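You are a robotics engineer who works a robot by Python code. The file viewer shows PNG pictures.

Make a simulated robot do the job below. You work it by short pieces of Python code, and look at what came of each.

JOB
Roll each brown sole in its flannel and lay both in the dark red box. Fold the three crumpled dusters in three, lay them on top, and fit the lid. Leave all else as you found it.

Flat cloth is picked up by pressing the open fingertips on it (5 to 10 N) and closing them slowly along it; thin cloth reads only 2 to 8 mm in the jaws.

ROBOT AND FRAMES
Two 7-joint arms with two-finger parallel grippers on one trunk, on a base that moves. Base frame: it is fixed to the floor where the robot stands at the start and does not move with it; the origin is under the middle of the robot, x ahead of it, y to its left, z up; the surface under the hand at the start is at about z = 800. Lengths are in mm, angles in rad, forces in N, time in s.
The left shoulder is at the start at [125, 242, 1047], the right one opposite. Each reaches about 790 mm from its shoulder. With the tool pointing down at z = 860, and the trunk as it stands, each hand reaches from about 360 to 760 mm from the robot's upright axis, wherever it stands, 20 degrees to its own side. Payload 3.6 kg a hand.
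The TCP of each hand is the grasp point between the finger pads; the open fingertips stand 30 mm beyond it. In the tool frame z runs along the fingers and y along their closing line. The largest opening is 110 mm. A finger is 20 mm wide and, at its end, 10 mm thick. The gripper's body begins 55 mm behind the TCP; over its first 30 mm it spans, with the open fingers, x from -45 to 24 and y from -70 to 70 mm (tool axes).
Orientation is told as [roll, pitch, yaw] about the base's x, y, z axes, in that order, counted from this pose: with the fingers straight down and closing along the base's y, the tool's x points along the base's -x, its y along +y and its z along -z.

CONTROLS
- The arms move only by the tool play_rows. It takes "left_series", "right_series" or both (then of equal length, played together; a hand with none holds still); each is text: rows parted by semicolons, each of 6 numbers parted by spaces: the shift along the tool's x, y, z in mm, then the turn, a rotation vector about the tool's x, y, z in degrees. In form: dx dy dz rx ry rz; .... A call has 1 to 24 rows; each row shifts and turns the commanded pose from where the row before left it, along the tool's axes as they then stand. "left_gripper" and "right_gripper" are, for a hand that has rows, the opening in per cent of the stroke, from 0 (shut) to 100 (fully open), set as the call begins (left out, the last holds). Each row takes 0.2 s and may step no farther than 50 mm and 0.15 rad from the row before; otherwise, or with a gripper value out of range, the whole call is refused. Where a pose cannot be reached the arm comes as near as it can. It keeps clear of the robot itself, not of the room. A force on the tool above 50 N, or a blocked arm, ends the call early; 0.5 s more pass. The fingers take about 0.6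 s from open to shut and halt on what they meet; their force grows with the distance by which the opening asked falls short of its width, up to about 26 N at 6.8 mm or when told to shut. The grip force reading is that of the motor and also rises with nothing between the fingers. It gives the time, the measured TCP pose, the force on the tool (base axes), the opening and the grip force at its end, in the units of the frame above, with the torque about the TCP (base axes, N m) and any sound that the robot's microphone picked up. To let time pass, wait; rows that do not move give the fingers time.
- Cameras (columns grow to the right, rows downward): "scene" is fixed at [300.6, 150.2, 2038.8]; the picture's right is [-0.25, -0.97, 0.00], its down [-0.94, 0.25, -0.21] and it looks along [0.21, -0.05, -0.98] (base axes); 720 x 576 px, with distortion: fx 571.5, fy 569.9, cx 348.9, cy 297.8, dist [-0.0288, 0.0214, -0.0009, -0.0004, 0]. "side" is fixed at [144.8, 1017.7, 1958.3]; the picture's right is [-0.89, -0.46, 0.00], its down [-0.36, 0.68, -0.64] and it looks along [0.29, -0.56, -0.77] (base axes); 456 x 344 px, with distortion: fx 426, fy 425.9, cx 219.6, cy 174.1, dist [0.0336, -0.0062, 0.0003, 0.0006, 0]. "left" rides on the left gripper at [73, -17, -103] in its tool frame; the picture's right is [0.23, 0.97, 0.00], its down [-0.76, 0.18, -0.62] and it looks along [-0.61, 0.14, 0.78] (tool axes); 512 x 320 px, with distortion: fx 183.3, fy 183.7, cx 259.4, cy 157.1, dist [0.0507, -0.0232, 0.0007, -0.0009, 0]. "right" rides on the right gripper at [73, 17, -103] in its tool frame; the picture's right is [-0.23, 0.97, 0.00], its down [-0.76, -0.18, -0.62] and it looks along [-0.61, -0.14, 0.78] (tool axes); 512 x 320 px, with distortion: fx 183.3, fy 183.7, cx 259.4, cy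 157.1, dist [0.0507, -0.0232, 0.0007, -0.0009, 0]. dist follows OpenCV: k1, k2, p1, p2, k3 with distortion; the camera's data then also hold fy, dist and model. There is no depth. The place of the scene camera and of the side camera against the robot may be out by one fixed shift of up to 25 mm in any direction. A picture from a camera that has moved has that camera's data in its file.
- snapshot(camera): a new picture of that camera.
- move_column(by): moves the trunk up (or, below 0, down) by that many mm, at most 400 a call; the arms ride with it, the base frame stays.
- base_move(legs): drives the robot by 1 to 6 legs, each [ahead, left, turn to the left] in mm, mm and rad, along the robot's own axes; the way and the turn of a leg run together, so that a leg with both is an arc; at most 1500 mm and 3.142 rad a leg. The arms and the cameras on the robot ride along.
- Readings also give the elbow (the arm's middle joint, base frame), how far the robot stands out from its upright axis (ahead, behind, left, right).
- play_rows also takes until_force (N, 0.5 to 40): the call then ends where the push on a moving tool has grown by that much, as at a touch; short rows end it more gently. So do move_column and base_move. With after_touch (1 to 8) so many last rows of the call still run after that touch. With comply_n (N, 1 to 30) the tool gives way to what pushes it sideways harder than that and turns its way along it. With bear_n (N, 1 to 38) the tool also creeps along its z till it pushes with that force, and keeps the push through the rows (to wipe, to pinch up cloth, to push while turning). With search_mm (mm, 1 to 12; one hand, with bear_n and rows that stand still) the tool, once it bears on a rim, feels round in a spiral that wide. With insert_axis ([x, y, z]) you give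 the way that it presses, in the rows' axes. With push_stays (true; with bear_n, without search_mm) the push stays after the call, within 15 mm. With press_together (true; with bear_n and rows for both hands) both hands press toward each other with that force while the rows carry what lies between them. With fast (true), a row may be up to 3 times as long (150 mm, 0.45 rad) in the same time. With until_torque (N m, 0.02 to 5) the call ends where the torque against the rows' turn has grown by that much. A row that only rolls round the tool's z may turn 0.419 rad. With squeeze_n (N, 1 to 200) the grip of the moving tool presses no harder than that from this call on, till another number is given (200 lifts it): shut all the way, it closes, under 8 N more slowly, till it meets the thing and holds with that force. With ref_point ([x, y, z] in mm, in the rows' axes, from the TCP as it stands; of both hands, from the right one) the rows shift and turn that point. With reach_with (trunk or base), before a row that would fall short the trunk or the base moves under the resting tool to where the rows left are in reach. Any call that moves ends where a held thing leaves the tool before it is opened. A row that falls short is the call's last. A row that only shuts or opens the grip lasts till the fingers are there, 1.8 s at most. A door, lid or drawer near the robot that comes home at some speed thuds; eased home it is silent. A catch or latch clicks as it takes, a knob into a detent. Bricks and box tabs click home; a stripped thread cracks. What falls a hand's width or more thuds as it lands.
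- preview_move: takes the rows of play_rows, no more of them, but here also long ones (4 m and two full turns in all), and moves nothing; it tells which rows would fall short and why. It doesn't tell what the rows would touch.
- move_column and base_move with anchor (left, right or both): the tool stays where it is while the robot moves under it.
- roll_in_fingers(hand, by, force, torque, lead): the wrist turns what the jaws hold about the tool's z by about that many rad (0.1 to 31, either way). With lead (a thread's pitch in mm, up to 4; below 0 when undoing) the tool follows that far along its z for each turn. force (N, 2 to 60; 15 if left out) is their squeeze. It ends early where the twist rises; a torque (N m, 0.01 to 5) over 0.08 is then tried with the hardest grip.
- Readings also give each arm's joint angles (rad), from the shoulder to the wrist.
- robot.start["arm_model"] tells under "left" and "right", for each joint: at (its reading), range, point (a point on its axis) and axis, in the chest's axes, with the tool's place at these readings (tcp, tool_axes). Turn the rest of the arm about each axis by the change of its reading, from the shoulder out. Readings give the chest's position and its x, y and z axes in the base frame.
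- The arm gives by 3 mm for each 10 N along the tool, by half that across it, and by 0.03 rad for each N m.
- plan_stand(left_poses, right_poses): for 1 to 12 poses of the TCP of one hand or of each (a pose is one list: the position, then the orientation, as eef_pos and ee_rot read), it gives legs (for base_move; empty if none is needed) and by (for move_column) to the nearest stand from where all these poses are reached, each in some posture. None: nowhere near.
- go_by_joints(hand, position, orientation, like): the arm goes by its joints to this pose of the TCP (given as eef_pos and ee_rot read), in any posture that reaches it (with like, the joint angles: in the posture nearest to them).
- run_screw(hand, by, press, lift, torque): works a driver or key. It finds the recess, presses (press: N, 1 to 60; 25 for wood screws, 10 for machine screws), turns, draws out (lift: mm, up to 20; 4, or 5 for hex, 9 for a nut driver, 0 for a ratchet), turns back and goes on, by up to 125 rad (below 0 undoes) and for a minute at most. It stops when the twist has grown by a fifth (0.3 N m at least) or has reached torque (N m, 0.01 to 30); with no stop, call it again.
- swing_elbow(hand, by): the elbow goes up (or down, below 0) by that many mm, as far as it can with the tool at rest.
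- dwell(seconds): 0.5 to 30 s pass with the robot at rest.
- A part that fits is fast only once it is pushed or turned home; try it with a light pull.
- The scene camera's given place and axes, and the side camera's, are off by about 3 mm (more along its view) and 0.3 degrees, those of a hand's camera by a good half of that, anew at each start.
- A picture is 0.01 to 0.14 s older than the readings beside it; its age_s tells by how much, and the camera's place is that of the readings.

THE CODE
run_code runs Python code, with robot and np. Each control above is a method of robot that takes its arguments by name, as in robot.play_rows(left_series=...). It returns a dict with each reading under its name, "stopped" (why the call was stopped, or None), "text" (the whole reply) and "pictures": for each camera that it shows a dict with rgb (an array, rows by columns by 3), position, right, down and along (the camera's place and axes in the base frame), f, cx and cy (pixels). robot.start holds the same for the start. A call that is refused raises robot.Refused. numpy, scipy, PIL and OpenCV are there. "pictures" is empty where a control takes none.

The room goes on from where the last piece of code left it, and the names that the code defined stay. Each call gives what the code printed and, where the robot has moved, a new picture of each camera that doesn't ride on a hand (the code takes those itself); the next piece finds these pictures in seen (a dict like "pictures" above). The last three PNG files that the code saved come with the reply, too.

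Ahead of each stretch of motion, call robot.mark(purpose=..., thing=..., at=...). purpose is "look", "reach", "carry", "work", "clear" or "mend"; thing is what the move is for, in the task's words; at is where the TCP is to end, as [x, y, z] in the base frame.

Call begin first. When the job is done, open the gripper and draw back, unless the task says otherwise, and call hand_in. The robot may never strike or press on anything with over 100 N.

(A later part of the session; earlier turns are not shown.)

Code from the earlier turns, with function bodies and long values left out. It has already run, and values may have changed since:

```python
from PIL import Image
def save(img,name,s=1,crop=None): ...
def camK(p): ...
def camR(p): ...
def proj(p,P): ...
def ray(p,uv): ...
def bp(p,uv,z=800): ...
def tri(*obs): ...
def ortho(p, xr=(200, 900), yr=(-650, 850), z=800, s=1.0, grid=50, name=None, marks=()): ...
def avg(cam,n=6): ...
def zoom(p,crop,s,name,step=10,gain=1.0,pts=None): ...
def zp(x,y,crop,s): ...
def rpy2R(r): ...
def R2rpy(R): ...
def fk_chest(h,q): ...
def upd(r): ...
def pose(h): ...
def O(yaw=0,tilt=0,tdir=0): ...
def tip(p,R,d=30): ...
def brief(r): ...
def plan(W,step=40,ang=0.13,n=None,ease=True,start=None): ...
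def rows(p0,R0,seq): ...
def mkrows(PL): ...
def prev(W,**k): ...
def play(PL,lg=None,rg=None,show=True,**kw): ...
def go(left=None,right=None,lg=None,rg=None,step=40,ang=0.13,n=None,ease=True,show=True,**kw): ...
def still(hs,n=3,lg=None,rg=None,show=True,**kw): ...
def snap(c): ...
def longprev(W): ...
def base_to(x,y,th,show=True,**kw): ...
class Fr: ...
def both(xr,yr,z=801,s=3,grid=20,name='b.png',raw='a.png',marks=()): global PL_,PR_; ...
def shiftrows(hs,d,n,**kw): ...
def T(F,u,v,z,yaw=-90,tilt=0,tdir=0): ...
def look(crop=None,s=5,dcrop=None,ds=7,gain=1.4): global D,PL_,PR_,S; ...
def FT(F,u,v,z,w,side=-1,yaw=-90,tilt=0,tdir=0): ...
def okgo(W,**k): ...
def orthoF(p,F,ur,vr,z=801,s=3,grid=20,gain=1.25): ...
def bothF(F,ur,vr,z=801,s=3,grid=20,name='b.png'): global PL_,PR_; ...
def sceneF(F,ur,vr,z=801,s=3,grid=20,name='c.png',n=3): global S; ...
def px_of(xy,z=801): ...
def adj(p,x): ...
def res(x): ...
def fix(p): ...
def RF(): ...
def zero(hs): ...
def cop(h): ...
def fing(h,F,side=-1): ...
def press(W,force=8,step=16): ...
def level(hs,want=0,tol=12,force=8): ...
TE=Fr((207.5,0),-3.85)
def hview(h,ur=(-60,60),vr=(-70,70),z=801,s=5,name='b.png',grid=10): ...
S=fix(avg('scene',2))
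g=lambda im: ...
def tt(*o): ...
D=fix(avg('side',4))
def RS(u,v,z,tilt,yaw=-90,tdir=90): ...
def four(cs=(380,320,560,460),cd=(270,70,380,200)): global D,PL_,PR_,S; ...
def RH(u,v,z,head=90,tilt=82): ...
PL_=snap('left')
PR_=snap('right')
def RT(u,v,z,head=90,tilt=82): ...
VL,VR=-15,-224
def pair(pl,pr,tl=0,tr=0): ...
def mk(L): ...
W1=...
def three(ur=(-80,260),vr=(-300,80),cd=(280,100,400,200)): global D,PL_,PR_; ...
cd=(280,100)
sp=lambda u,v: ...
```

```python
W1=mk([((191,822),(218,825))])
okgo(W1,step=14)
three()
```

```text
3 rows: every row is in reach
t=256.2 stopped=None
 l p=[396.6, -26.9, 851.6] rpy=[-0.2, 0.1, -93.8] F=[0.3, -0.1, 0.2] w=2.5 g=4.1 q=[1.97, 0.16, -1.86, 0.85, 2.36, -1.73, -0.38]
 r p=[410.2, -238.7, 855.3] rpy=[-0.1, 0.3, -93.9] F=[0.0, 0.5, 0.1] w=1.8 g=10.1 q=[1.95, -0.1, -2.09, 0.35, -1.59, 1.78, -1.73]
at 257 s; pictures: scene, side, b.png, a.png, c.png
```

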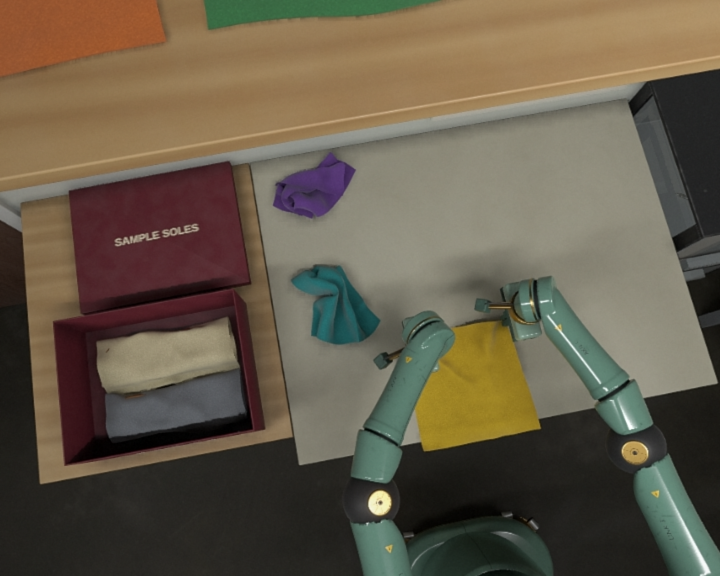

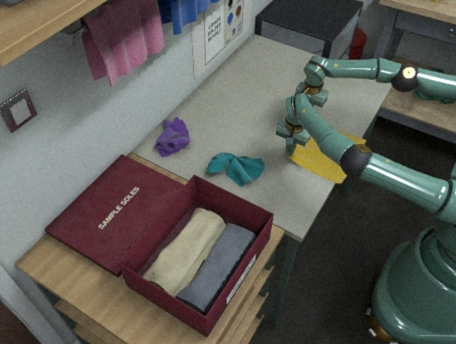

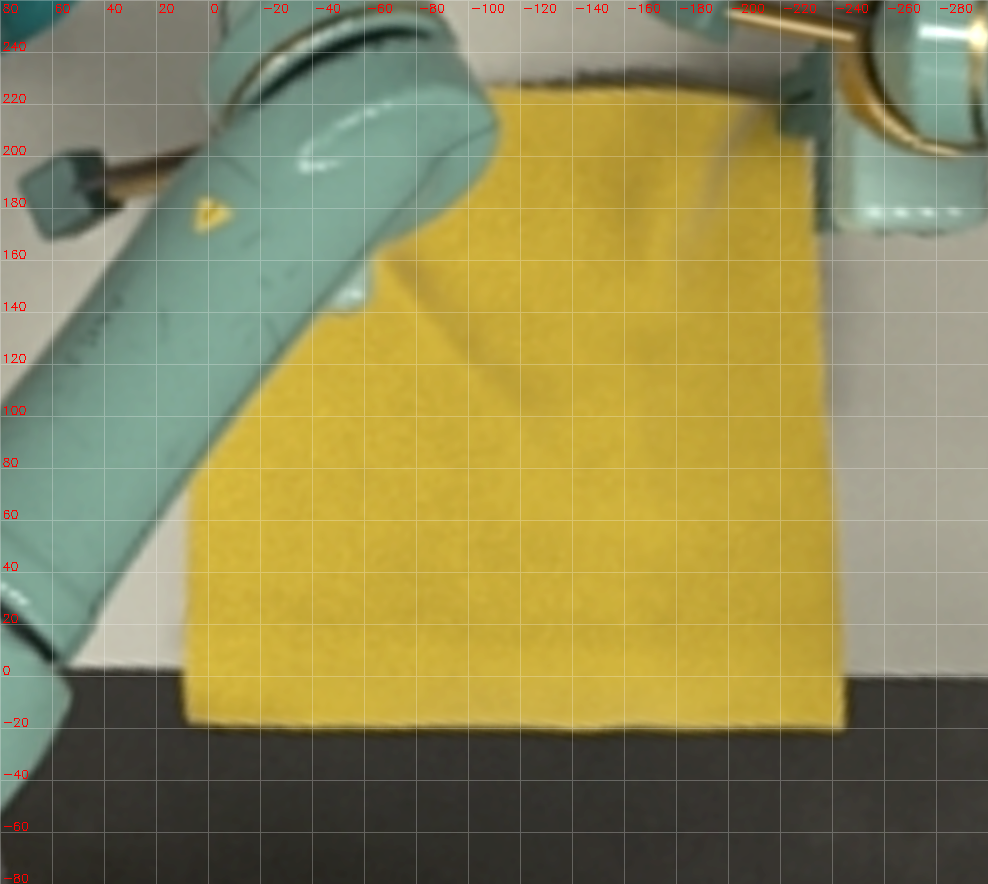

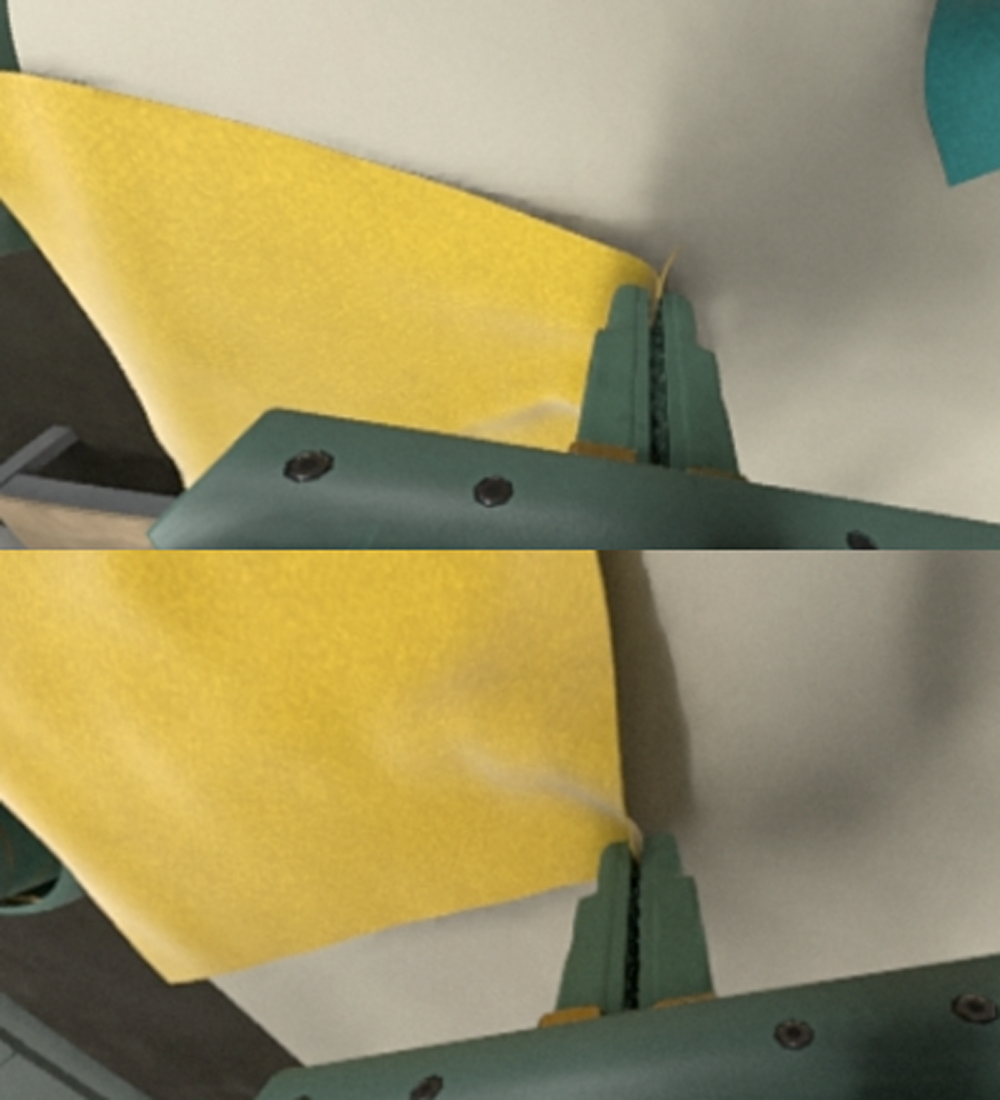

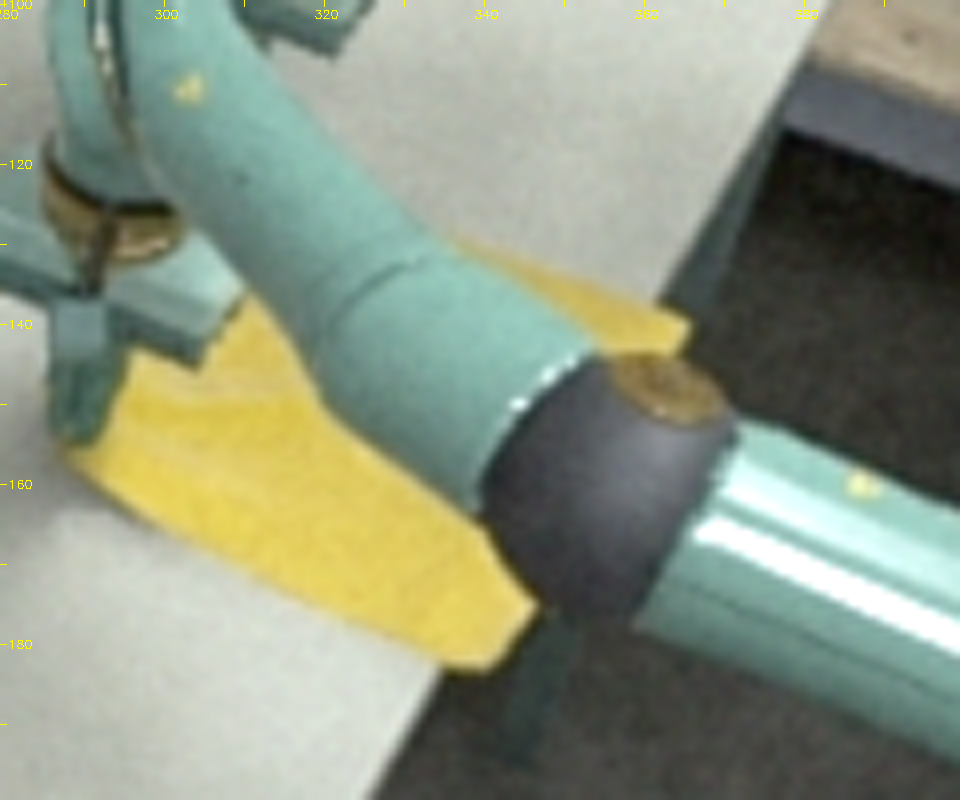

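```python
W1=mk([((140,875),(160,898)),((85,918),(92,948)),((52,918),(50,950)),((18,890),(10,921)),((-14,858),(-18,889))])
robot.mark(purpose='work',thing='fold yellow duster in three',at=[float(v) for v in W1['left'][-1][0]])
okgo(W1,step=20)
def three(ur=(-80,160),vr=(-300,80),cd=(300,110,400,210)):
    global PL_,PR_,D
    sceneF(TE,ur,vr,801,2.6,20,'b.png',n=2)
    PL_=snap('left'); PR_=snap('right'); D=fix(avg('side',2))
    save(np.vstack([g(PL_['rgb'][:200,130:430]),g(PR_['rgb'][:200,130:430])]),'a.png',3)
    zoom(D,cd,8,'c.png',gain=1.3)
three()
```

```text
17 rows: every row is in reach
t=260.4 stopped=None
 l p=[192.6, -13.9, 887.9] rpy=[0.0, -0.2, -93.8] F=[0.3, -0.3, 0.0] w=2.5 g=4.4 q=[2.24, 0.54, -1.92, 1.99, 2.27, -1.56, 0.25]
 r p=[174.1, -222.2, 919.0] rpy=[-0.1, 0.2, -93.8] F=[0.2, 0.5, 0.2] w=1.8 g=9.7 q=[2.38, 0.49, -1.97, 1.97, -1.64, 1.52, -0.68]
at 261 s; pictures: scene, side, b.png, a.png, c.png
```

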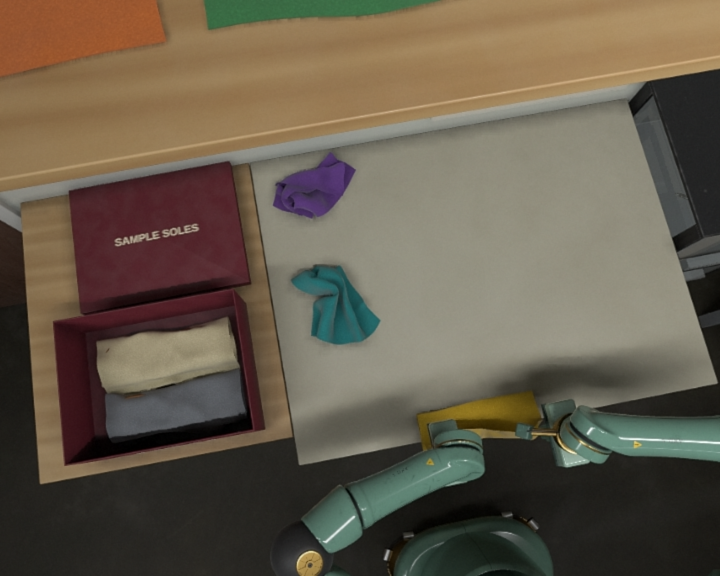

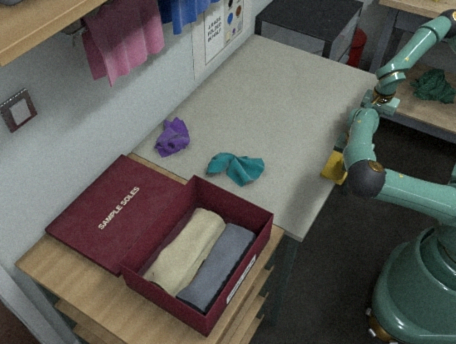

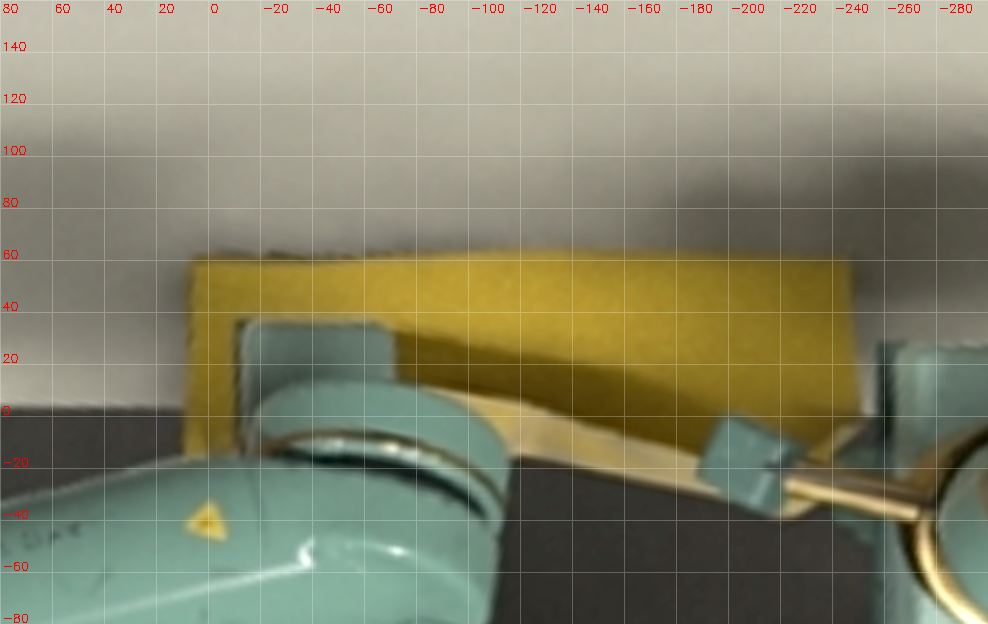

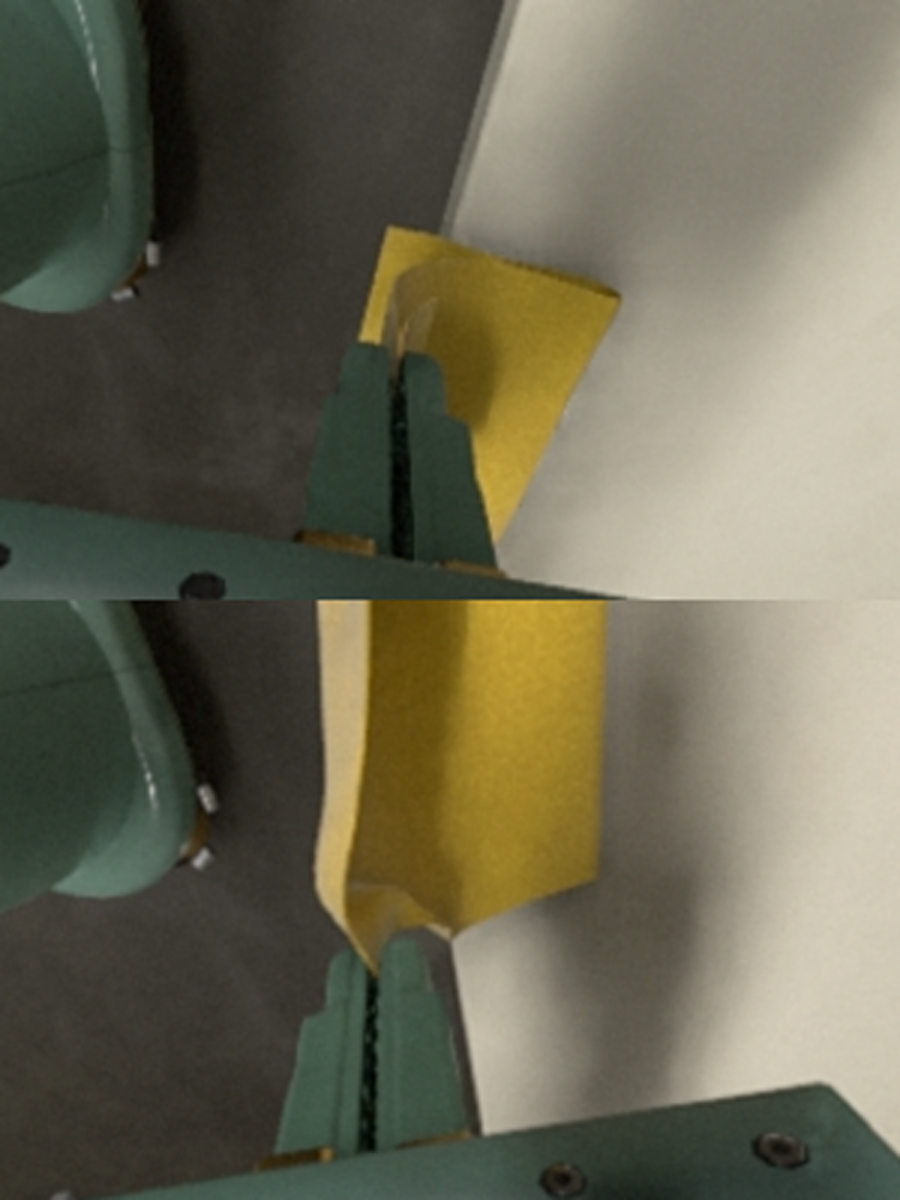

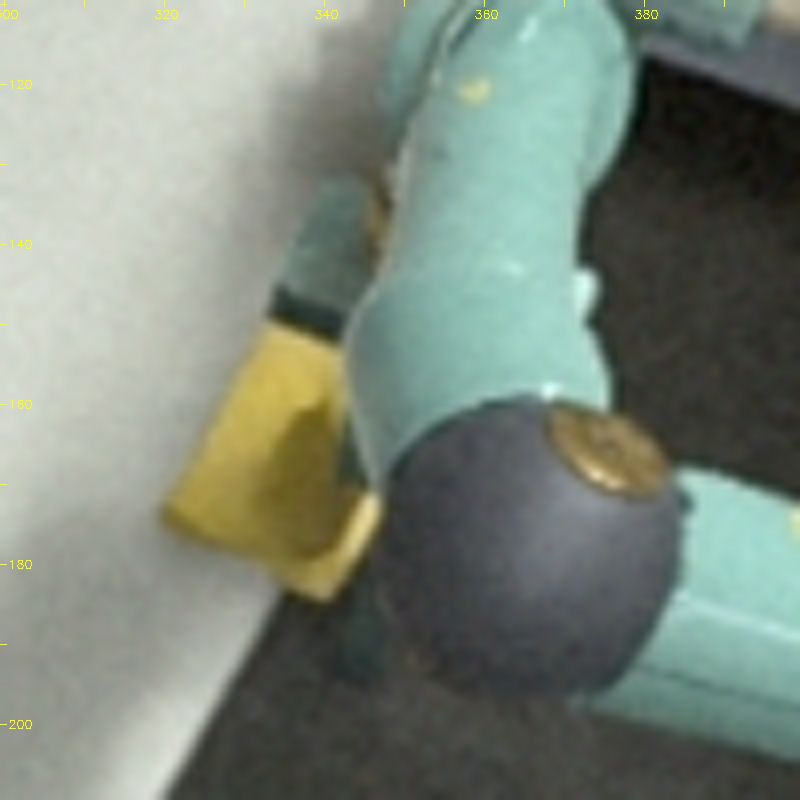

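```python
W1=mk([((-14,846),(-15,877),0,0),((-2,837),(8,864),-6,-8),((10,826),(33,843),-13,-18),((20,818),(52,820),-20,-28)])
okgo(W1,step=12,ang=0.08)
three()
```

```text
11 rows: every row is in reach
t=263.2 stopped=None
 l p=[236.4, -17.6, 846.4] rpy=[-19.9, 0.1, -94.1] F=[0.1, 0.1, 0.0] w=2.5 g=3.9 q=[2.06, 0.39, -1.94, 1.5, 2.64, -1.78, -0.03]
 r p=[258.6, -227.5, 846.5] rpy=[-27.8, -0.2, -93.9] F=[-0.2, -0.1, -0.9] w=1.8 g=9.9 q=[2.07, 0.18, -2.12, 1.1, -1.43, 1.93, -1.47]
at 263 s; pictures: scene, side, b.png, a.png, c.png
```

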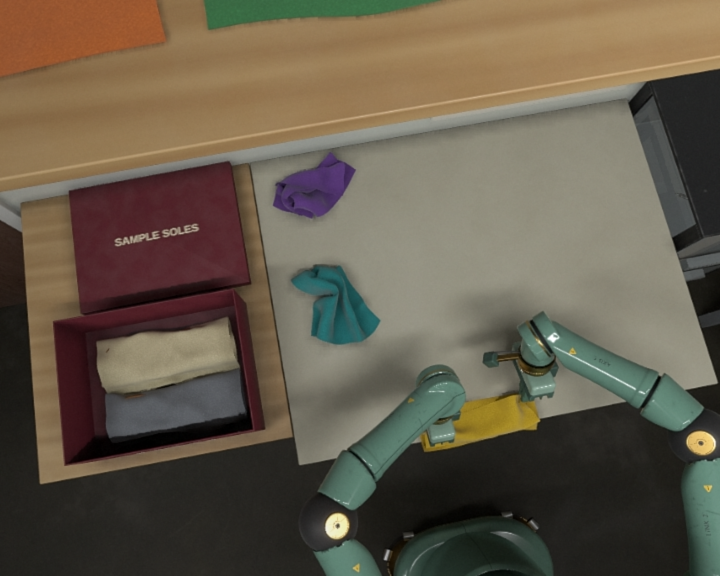

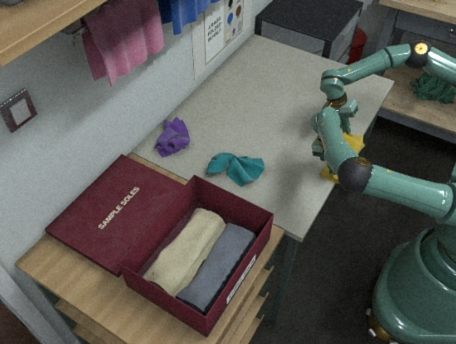

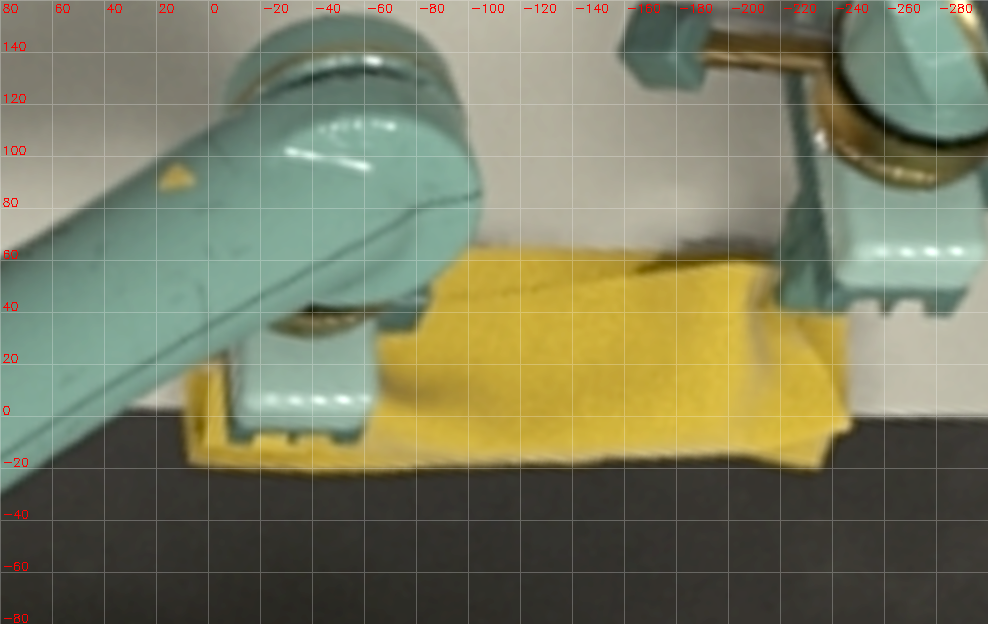

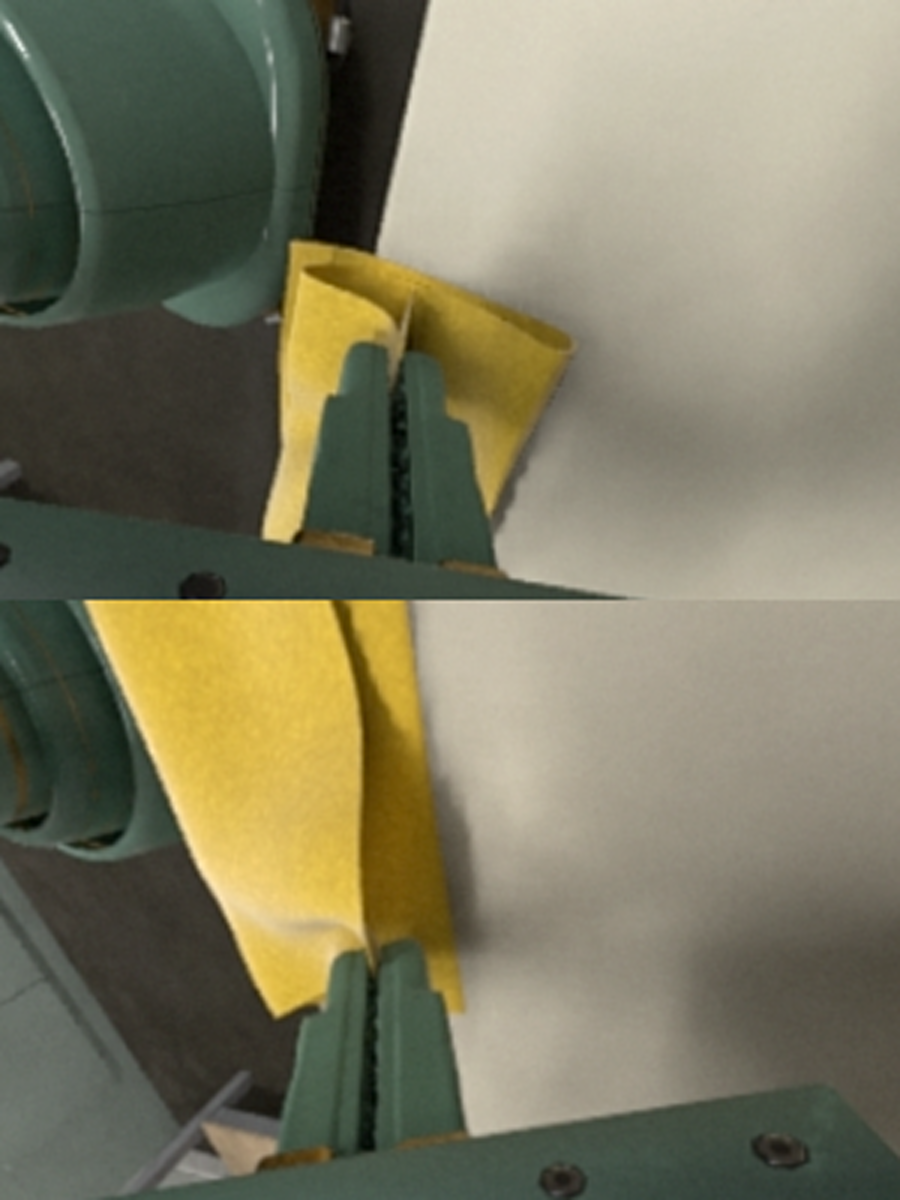

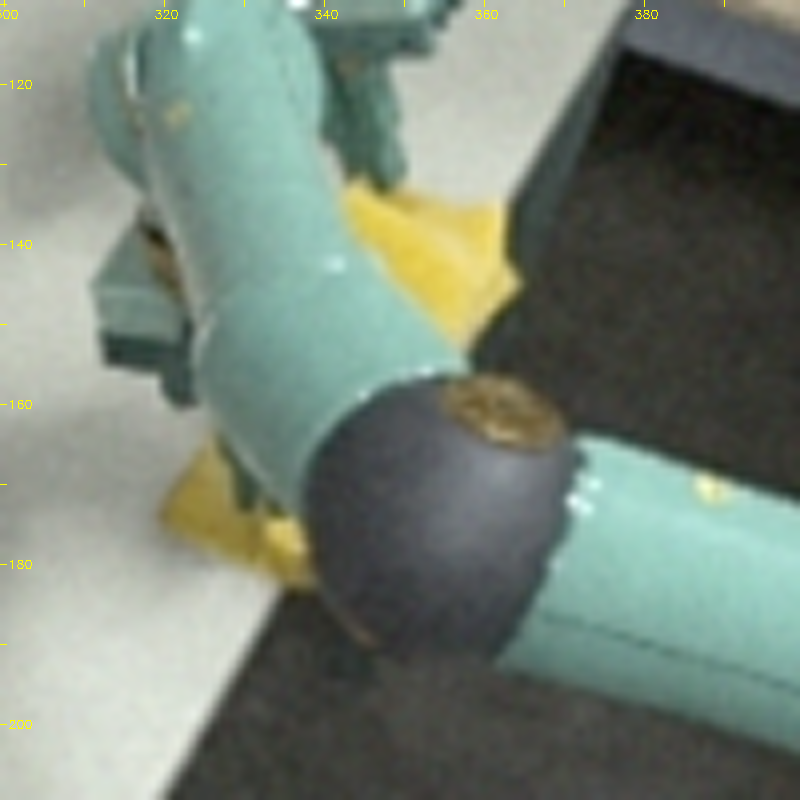

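```python
go(left=[T(TE,22,-14,818,tilt=6,tdir=180),T(TE,18,-14,808.5)],right=[T(TE,55,-238,818,tilt=28,tdir=180),T(TE,57,-240,814,tilt=28,tdir=180)],n=5)
robot.mark(purpose='clear',thing='let go of folded yellow duster',at=[float(v) for v in TE(40,-14,890)])
go(left=[T(TE,35,-14,809)],right=[T(TE,62,-240,822,tilt=26,tdir=180)],n=3,lg=34,rg=30,ease=False)
go(left=[T(TE,36,-14,835),T(TE,20,-5,880,tilt=8)],right=[T(TE,62,-240,845,tilt=20,tdir=180),T(TE,30,-238,885,tilt=0)],step=25)
three()
```

```text
t=264.8 stopped=None
 l p=[225.1, -15.2, 838.6] rpy=[0.0, -0.3, -93.9] F=[0.4, -0.2, 0.1] w=2.5 g=3.6 q=[2.13, 0.51, -1.96, 1.87, 2.16, -1.49, 0.15]
 r p=[262.4, -244.9, 840.5] rpy=[-28.2, -0.2, -93.9] F=[0.2, 0.1, -1.2] w=1.8 g=9.2 q=[2.07, 0.2, -2.14, 1.09, -1.44, 1.95, -1.52]
t=265.8 stopped=None
 l p=[241.4, -15.7, 838.8] rpy=[-0.1, 0.2, -93.9] F=[0.1, -0.1, 0.2] w=34.5 g=0.0 q=[2.12, 0.48, -1.96, 1.79, 2.18, -1.51, 0.11]
 r p=[266.5, -244.1, 849.2] rpy=[-26.2, 0.0, -94.0] F=[0.0, -0.3, -0.9] w=29.8 g=0.1 q=[2.09, 0.21, -2.13, 1.11, -1.44, 1.92, -1.49]
t=267.3 stopped=None
 l p=[223.4, -6.6, 909.3] rpy=[8.2, -0.1, -93.8] F=[0.6, -0.2, -0.2] w=34.5 g=0.0 q=[2.3, 0.57, -1.92, 1.99, 2.18, -1.54, 0.24]
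 r p=[221.2, -240.0, 914.6] rpy=[0.2, 0.4, -93.6] F=[0.3, 0.6, 0.3] w=29.8 g=0.0 q=[2.37, 0.47, -2.03, 1.8, -1.61, 1.51, -0.85]
at 267 s; pictures: scene, side, b.png, a.png, c.png
```

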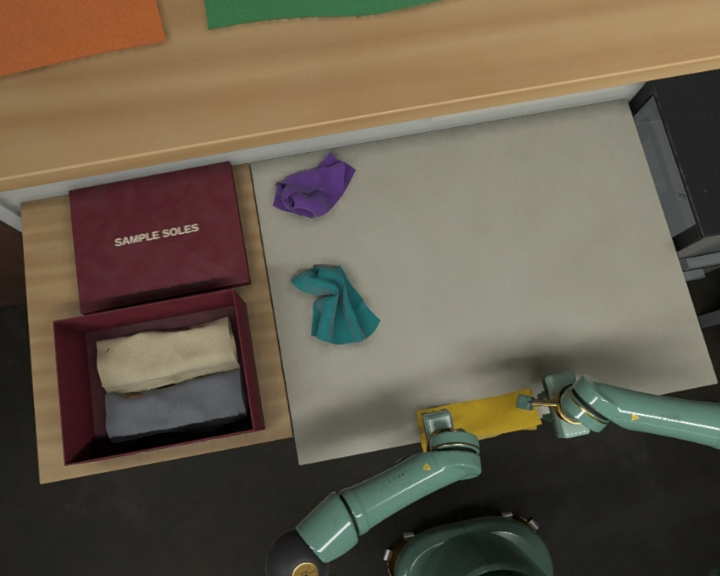

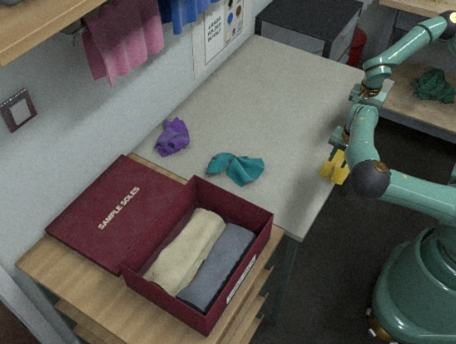

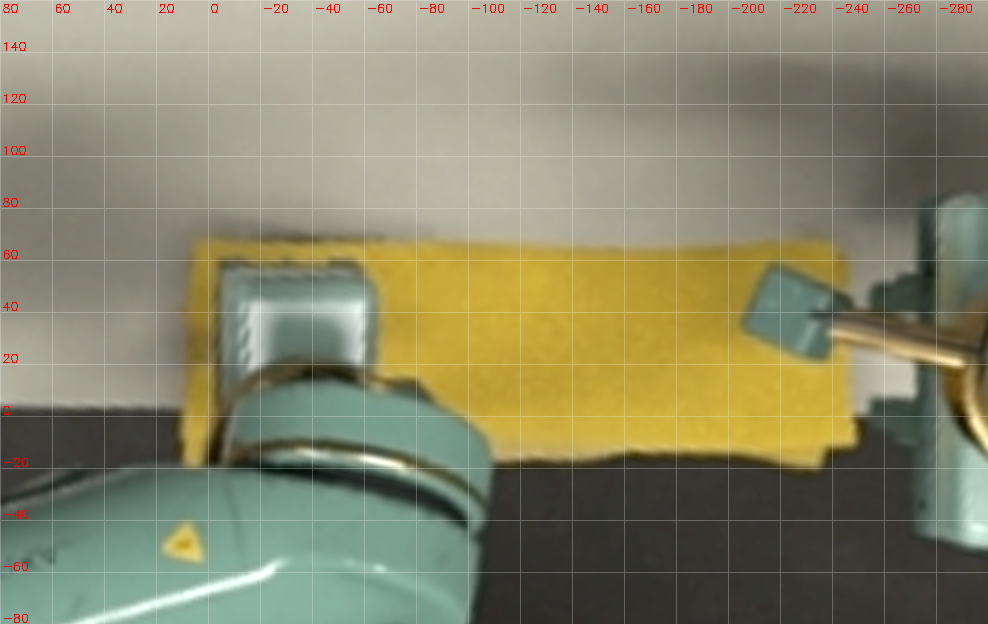

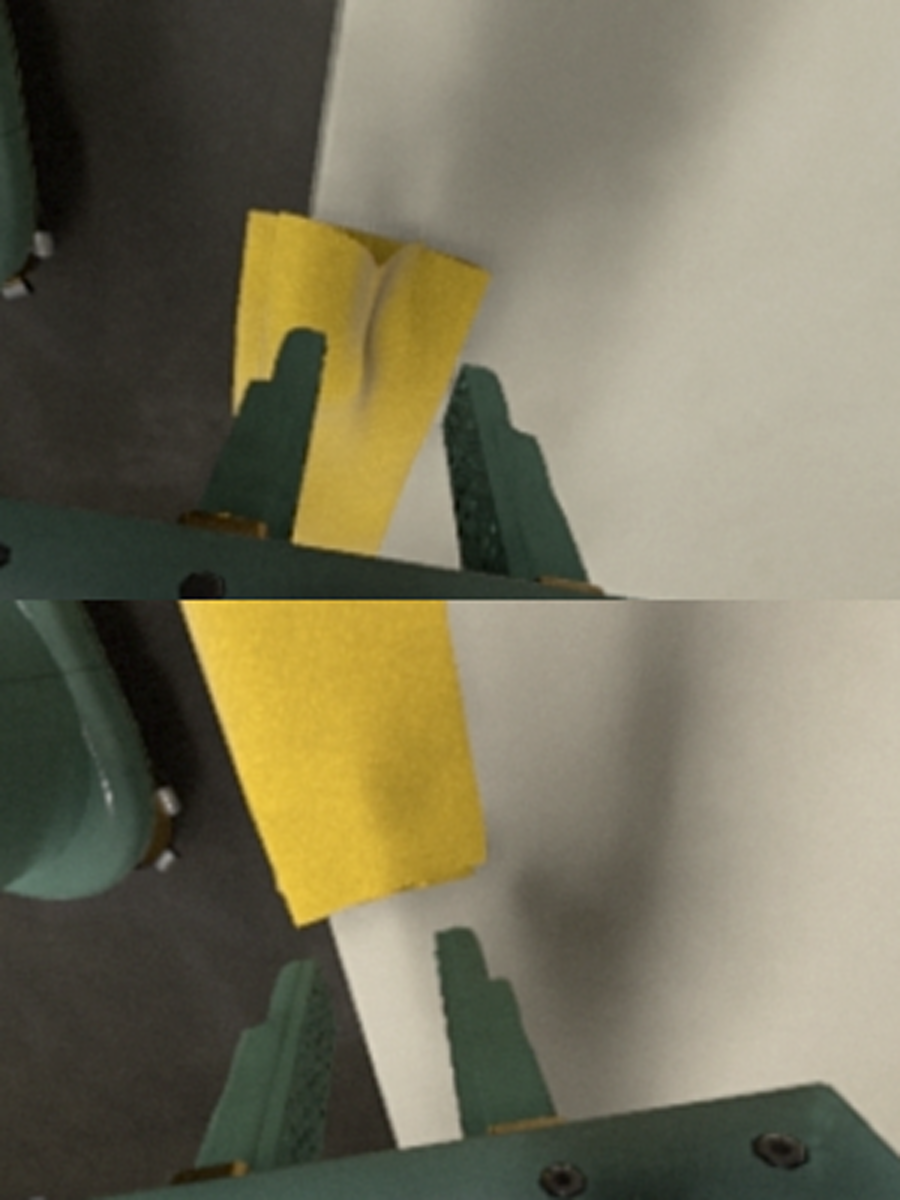

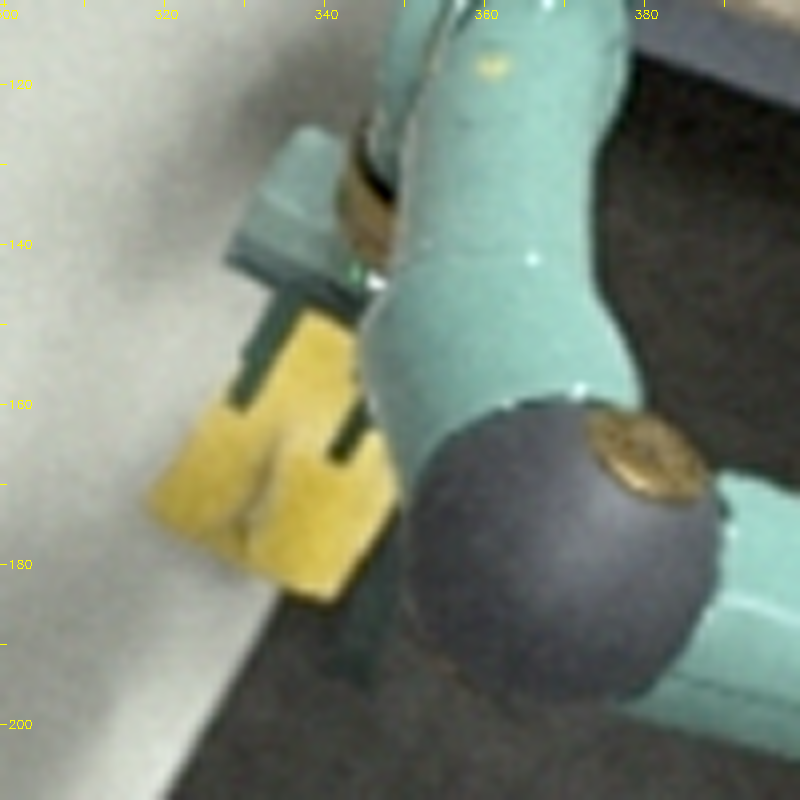

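```python
PL_=avg('left',3); PR_=avg('right',3)
a=orthoF(PL_,TE,(-40,90),(-110,30),803,6,10,gain=1.1); b=orthoF(PR_,TE,(-40,90),(-270,-130),803,6,10,gain=1.1)
Image.fromarray(a).save('a.png'); Image.fromarray(b).save('b.png')
for tl in (45,55,65,80,90):
    print(tl,end=' ')
    longprev({'left':[T(TE,-10,-60,830,tilt=tl/2),T(TE,2,-60,795,tilt=tl)],'right':[T(TE,-10,-205,830,tilt=tl/2),T(TE,2,-205,795,tilt=tl)]})
```

```text
45 every row is in reach
55 right hand would fall short: row 2 (row 2: joint 3, 5 at its end (1 is at the shoulder); short by 6.0 mm and 0.07 rad; another posture of the arm reaches the last pose; with reach_with the robot looks for a place from which the rows are in reach)
65 right hand would fall short: row 2 (row 2: joint 3, 5 at its end (1 is at the shoulder); short by 17.0 mm and 0.192 rad; another posture of the arm reaches the last pose; with reach_with the robot looks for a place from which the rows are in reach)
80 right hand would fall short: row 2 (row 2: joint 3, 5 at its end (1 is at the shoulder); short by 33.0 mm and 0.419 rad; another posture of the arm reaches the last pose; with reach_with the robot looks for a place from which the rows are in reach)
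90 right hand would fall short: row 2 (row 2: joint 2, 3, 5 at its end (1 is at the shoulder); short by 42.0 mm and 0.576 rad; another posture of the arm reaches the last pose; with reach_with the robot looks for a place from which the rows are in reach)
at 267 s; pictures: scene, side, a.png, b.png
```

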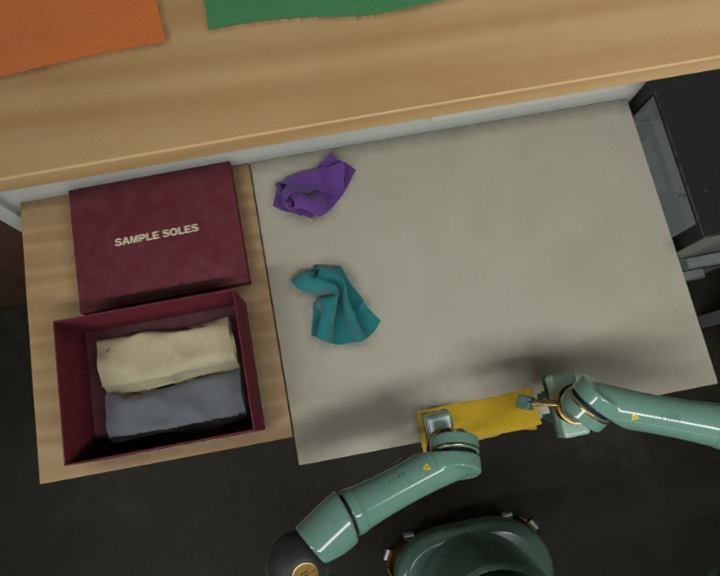

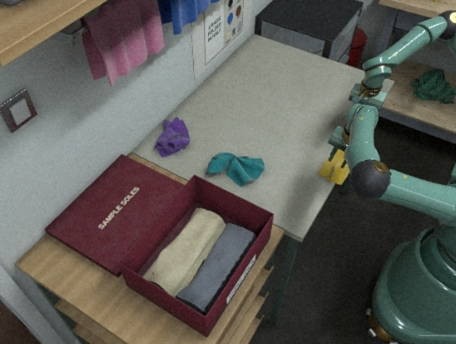

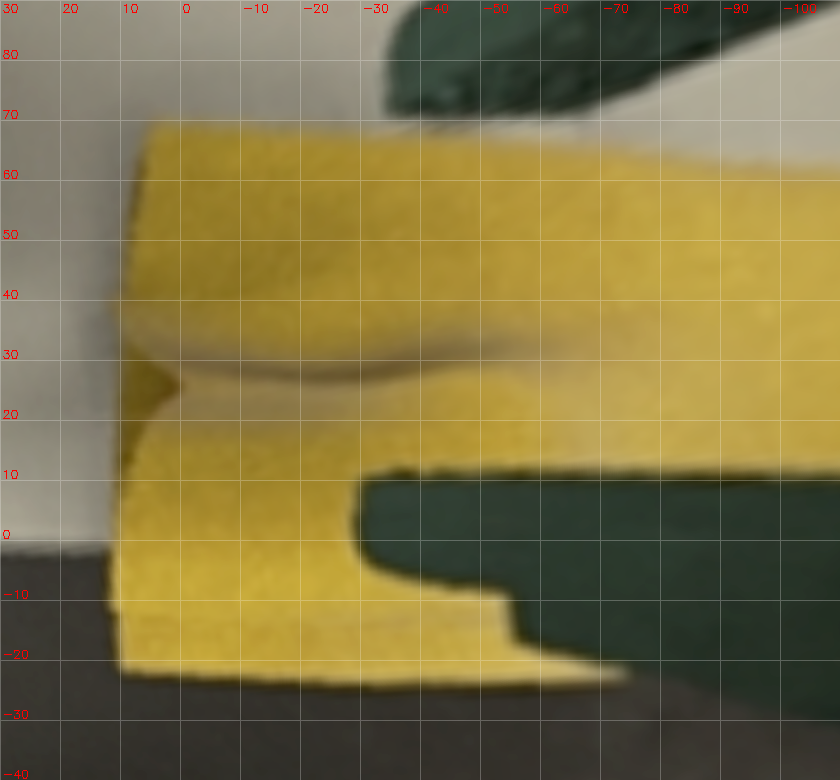

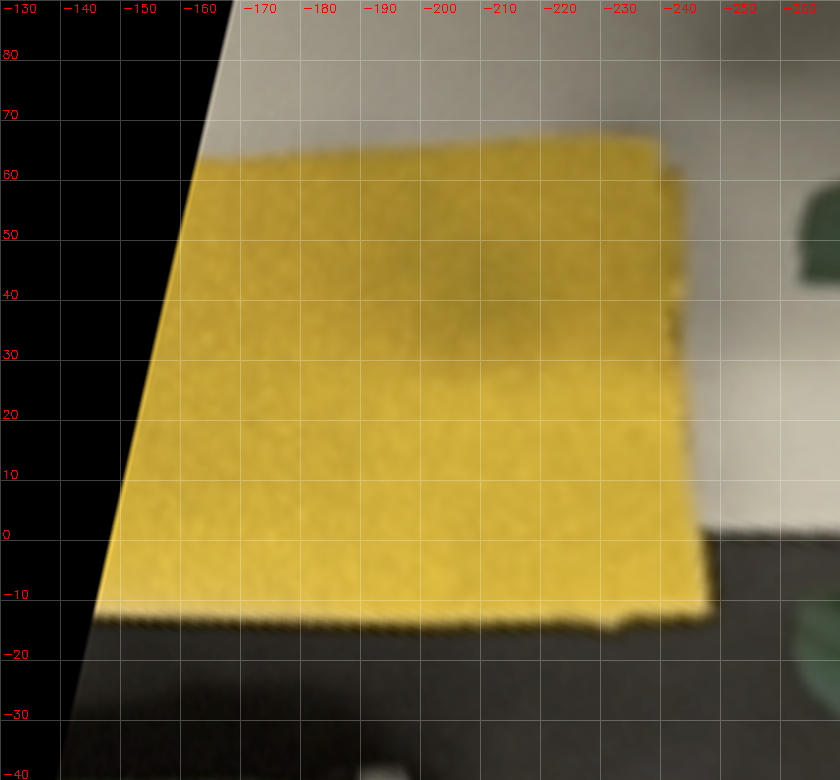

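```python
GV={'left':-16.5,'right':-217.5}
def PP(u,z,w,tilt=45,GV=GV): return {h:FT(TE,u[h] if isinstance(u,dict) else u,GV[h],z,w,side=-1,tilt=tilt) for h in GV}
def cat(*L): return {h:[a[h] for a in L] for h in L[0]}
W=cat(PP(-48,845,62,28),PP(-42,808,62,45),PP(-8,771,62,45))
robot.mark(purpose='reach',thing='folded yellow duster, near edge',at=[float(v) for v in W['left'][-1][0]])
okgo(W,step=22,ang=0.11,lg=62,rg=62)
def hands(crop=(130,40,350,200),s=4.4):
    global PL_,PR_
    PL_=avg('left',2); PR_=avg('right',2)
    zoom(PL_,crop,s,'a.png',gain=1.2); zoom(PR_,crop,s,'b.png',gain=1.2)
hands()
```

```text
11 rows: left hand would fall short: row 8 (row 8: joint 4 at its end (1 is at the shoulder); short by 5.0 mm and 0.035 rad; another posture of the arm reaches the last pose; with reach_with the robot looks for a place from which the rows are in reach)
Traceback (most recent call last):
  File "code105", line 6, in <module>
    okgo(W,step=22,ang=0.11,lg=62,rg=62)
    ~~~~^^^^^^^^^^^^^^^^^^^^^^^^^^^^^^^^
  File "code26", line 7, in okgo
    if 'every row' not in r['text']: raise RuntimeError('not in reach')
                                     ^^^^^^^^^^^^^^^^^^^^^^^^^^^^^^^^^^
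RuntimeError: not in reach
at 267 s; pictures: scene, side
```

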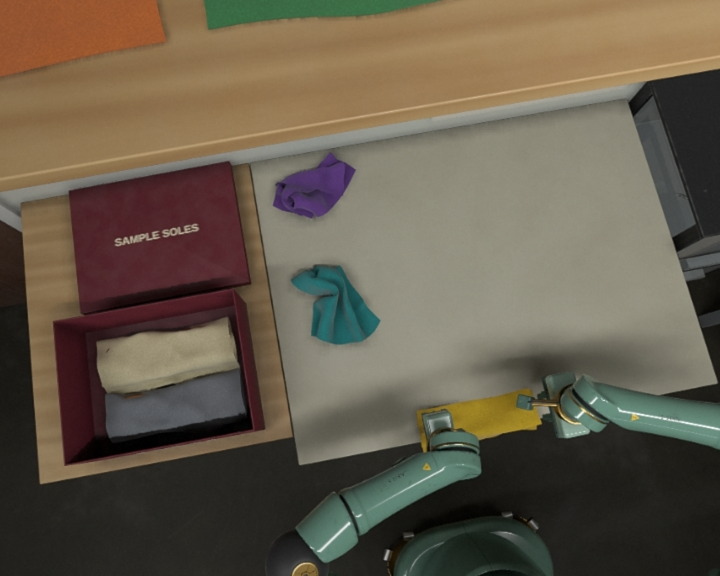

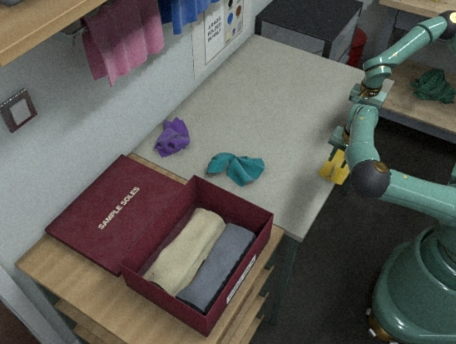

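```python
def hands(crop=(130,40,350,200),s=4.4):
    global PL_,PR_
    PL_=avg('left',2); PR_=avg('right',2)
    zoom(PL_,crop,s,'a.png',gain=1.2); zoom(PR_,crop,s,'b.png',gain=1.2)
W=cat(PP(-36,845,62,22),PP(-36,802,62,36),PP(-8,771,62,45))
okgo(W,step=22,ang=0.11,lg=62,rg=62)
hands()
```

```text
9 rows: every row is in reach
t=269.6 stopped=None
 l p=[198.2, -16.4, 813.4] rpy=[45.0, 0.1, -93.6] F=[0.0, -0.3, -0.1] w=62.5 g=0.1 q=[2.13, 0.39, -2.24, 2.38, 1.14, -1.73, 1.21]
 r p=[185.7, -217.6, 814.5] rpy=[45.1, -0.4, -94.1] F=[0.4, 1.7, 0.9] w=61.8 g=0.1 q=[2.39, 0.08, -2.46, 2.34, -2.86, 1.42, 0.58]
at 270 s; pictures: scene, side, a.png, b.png
```

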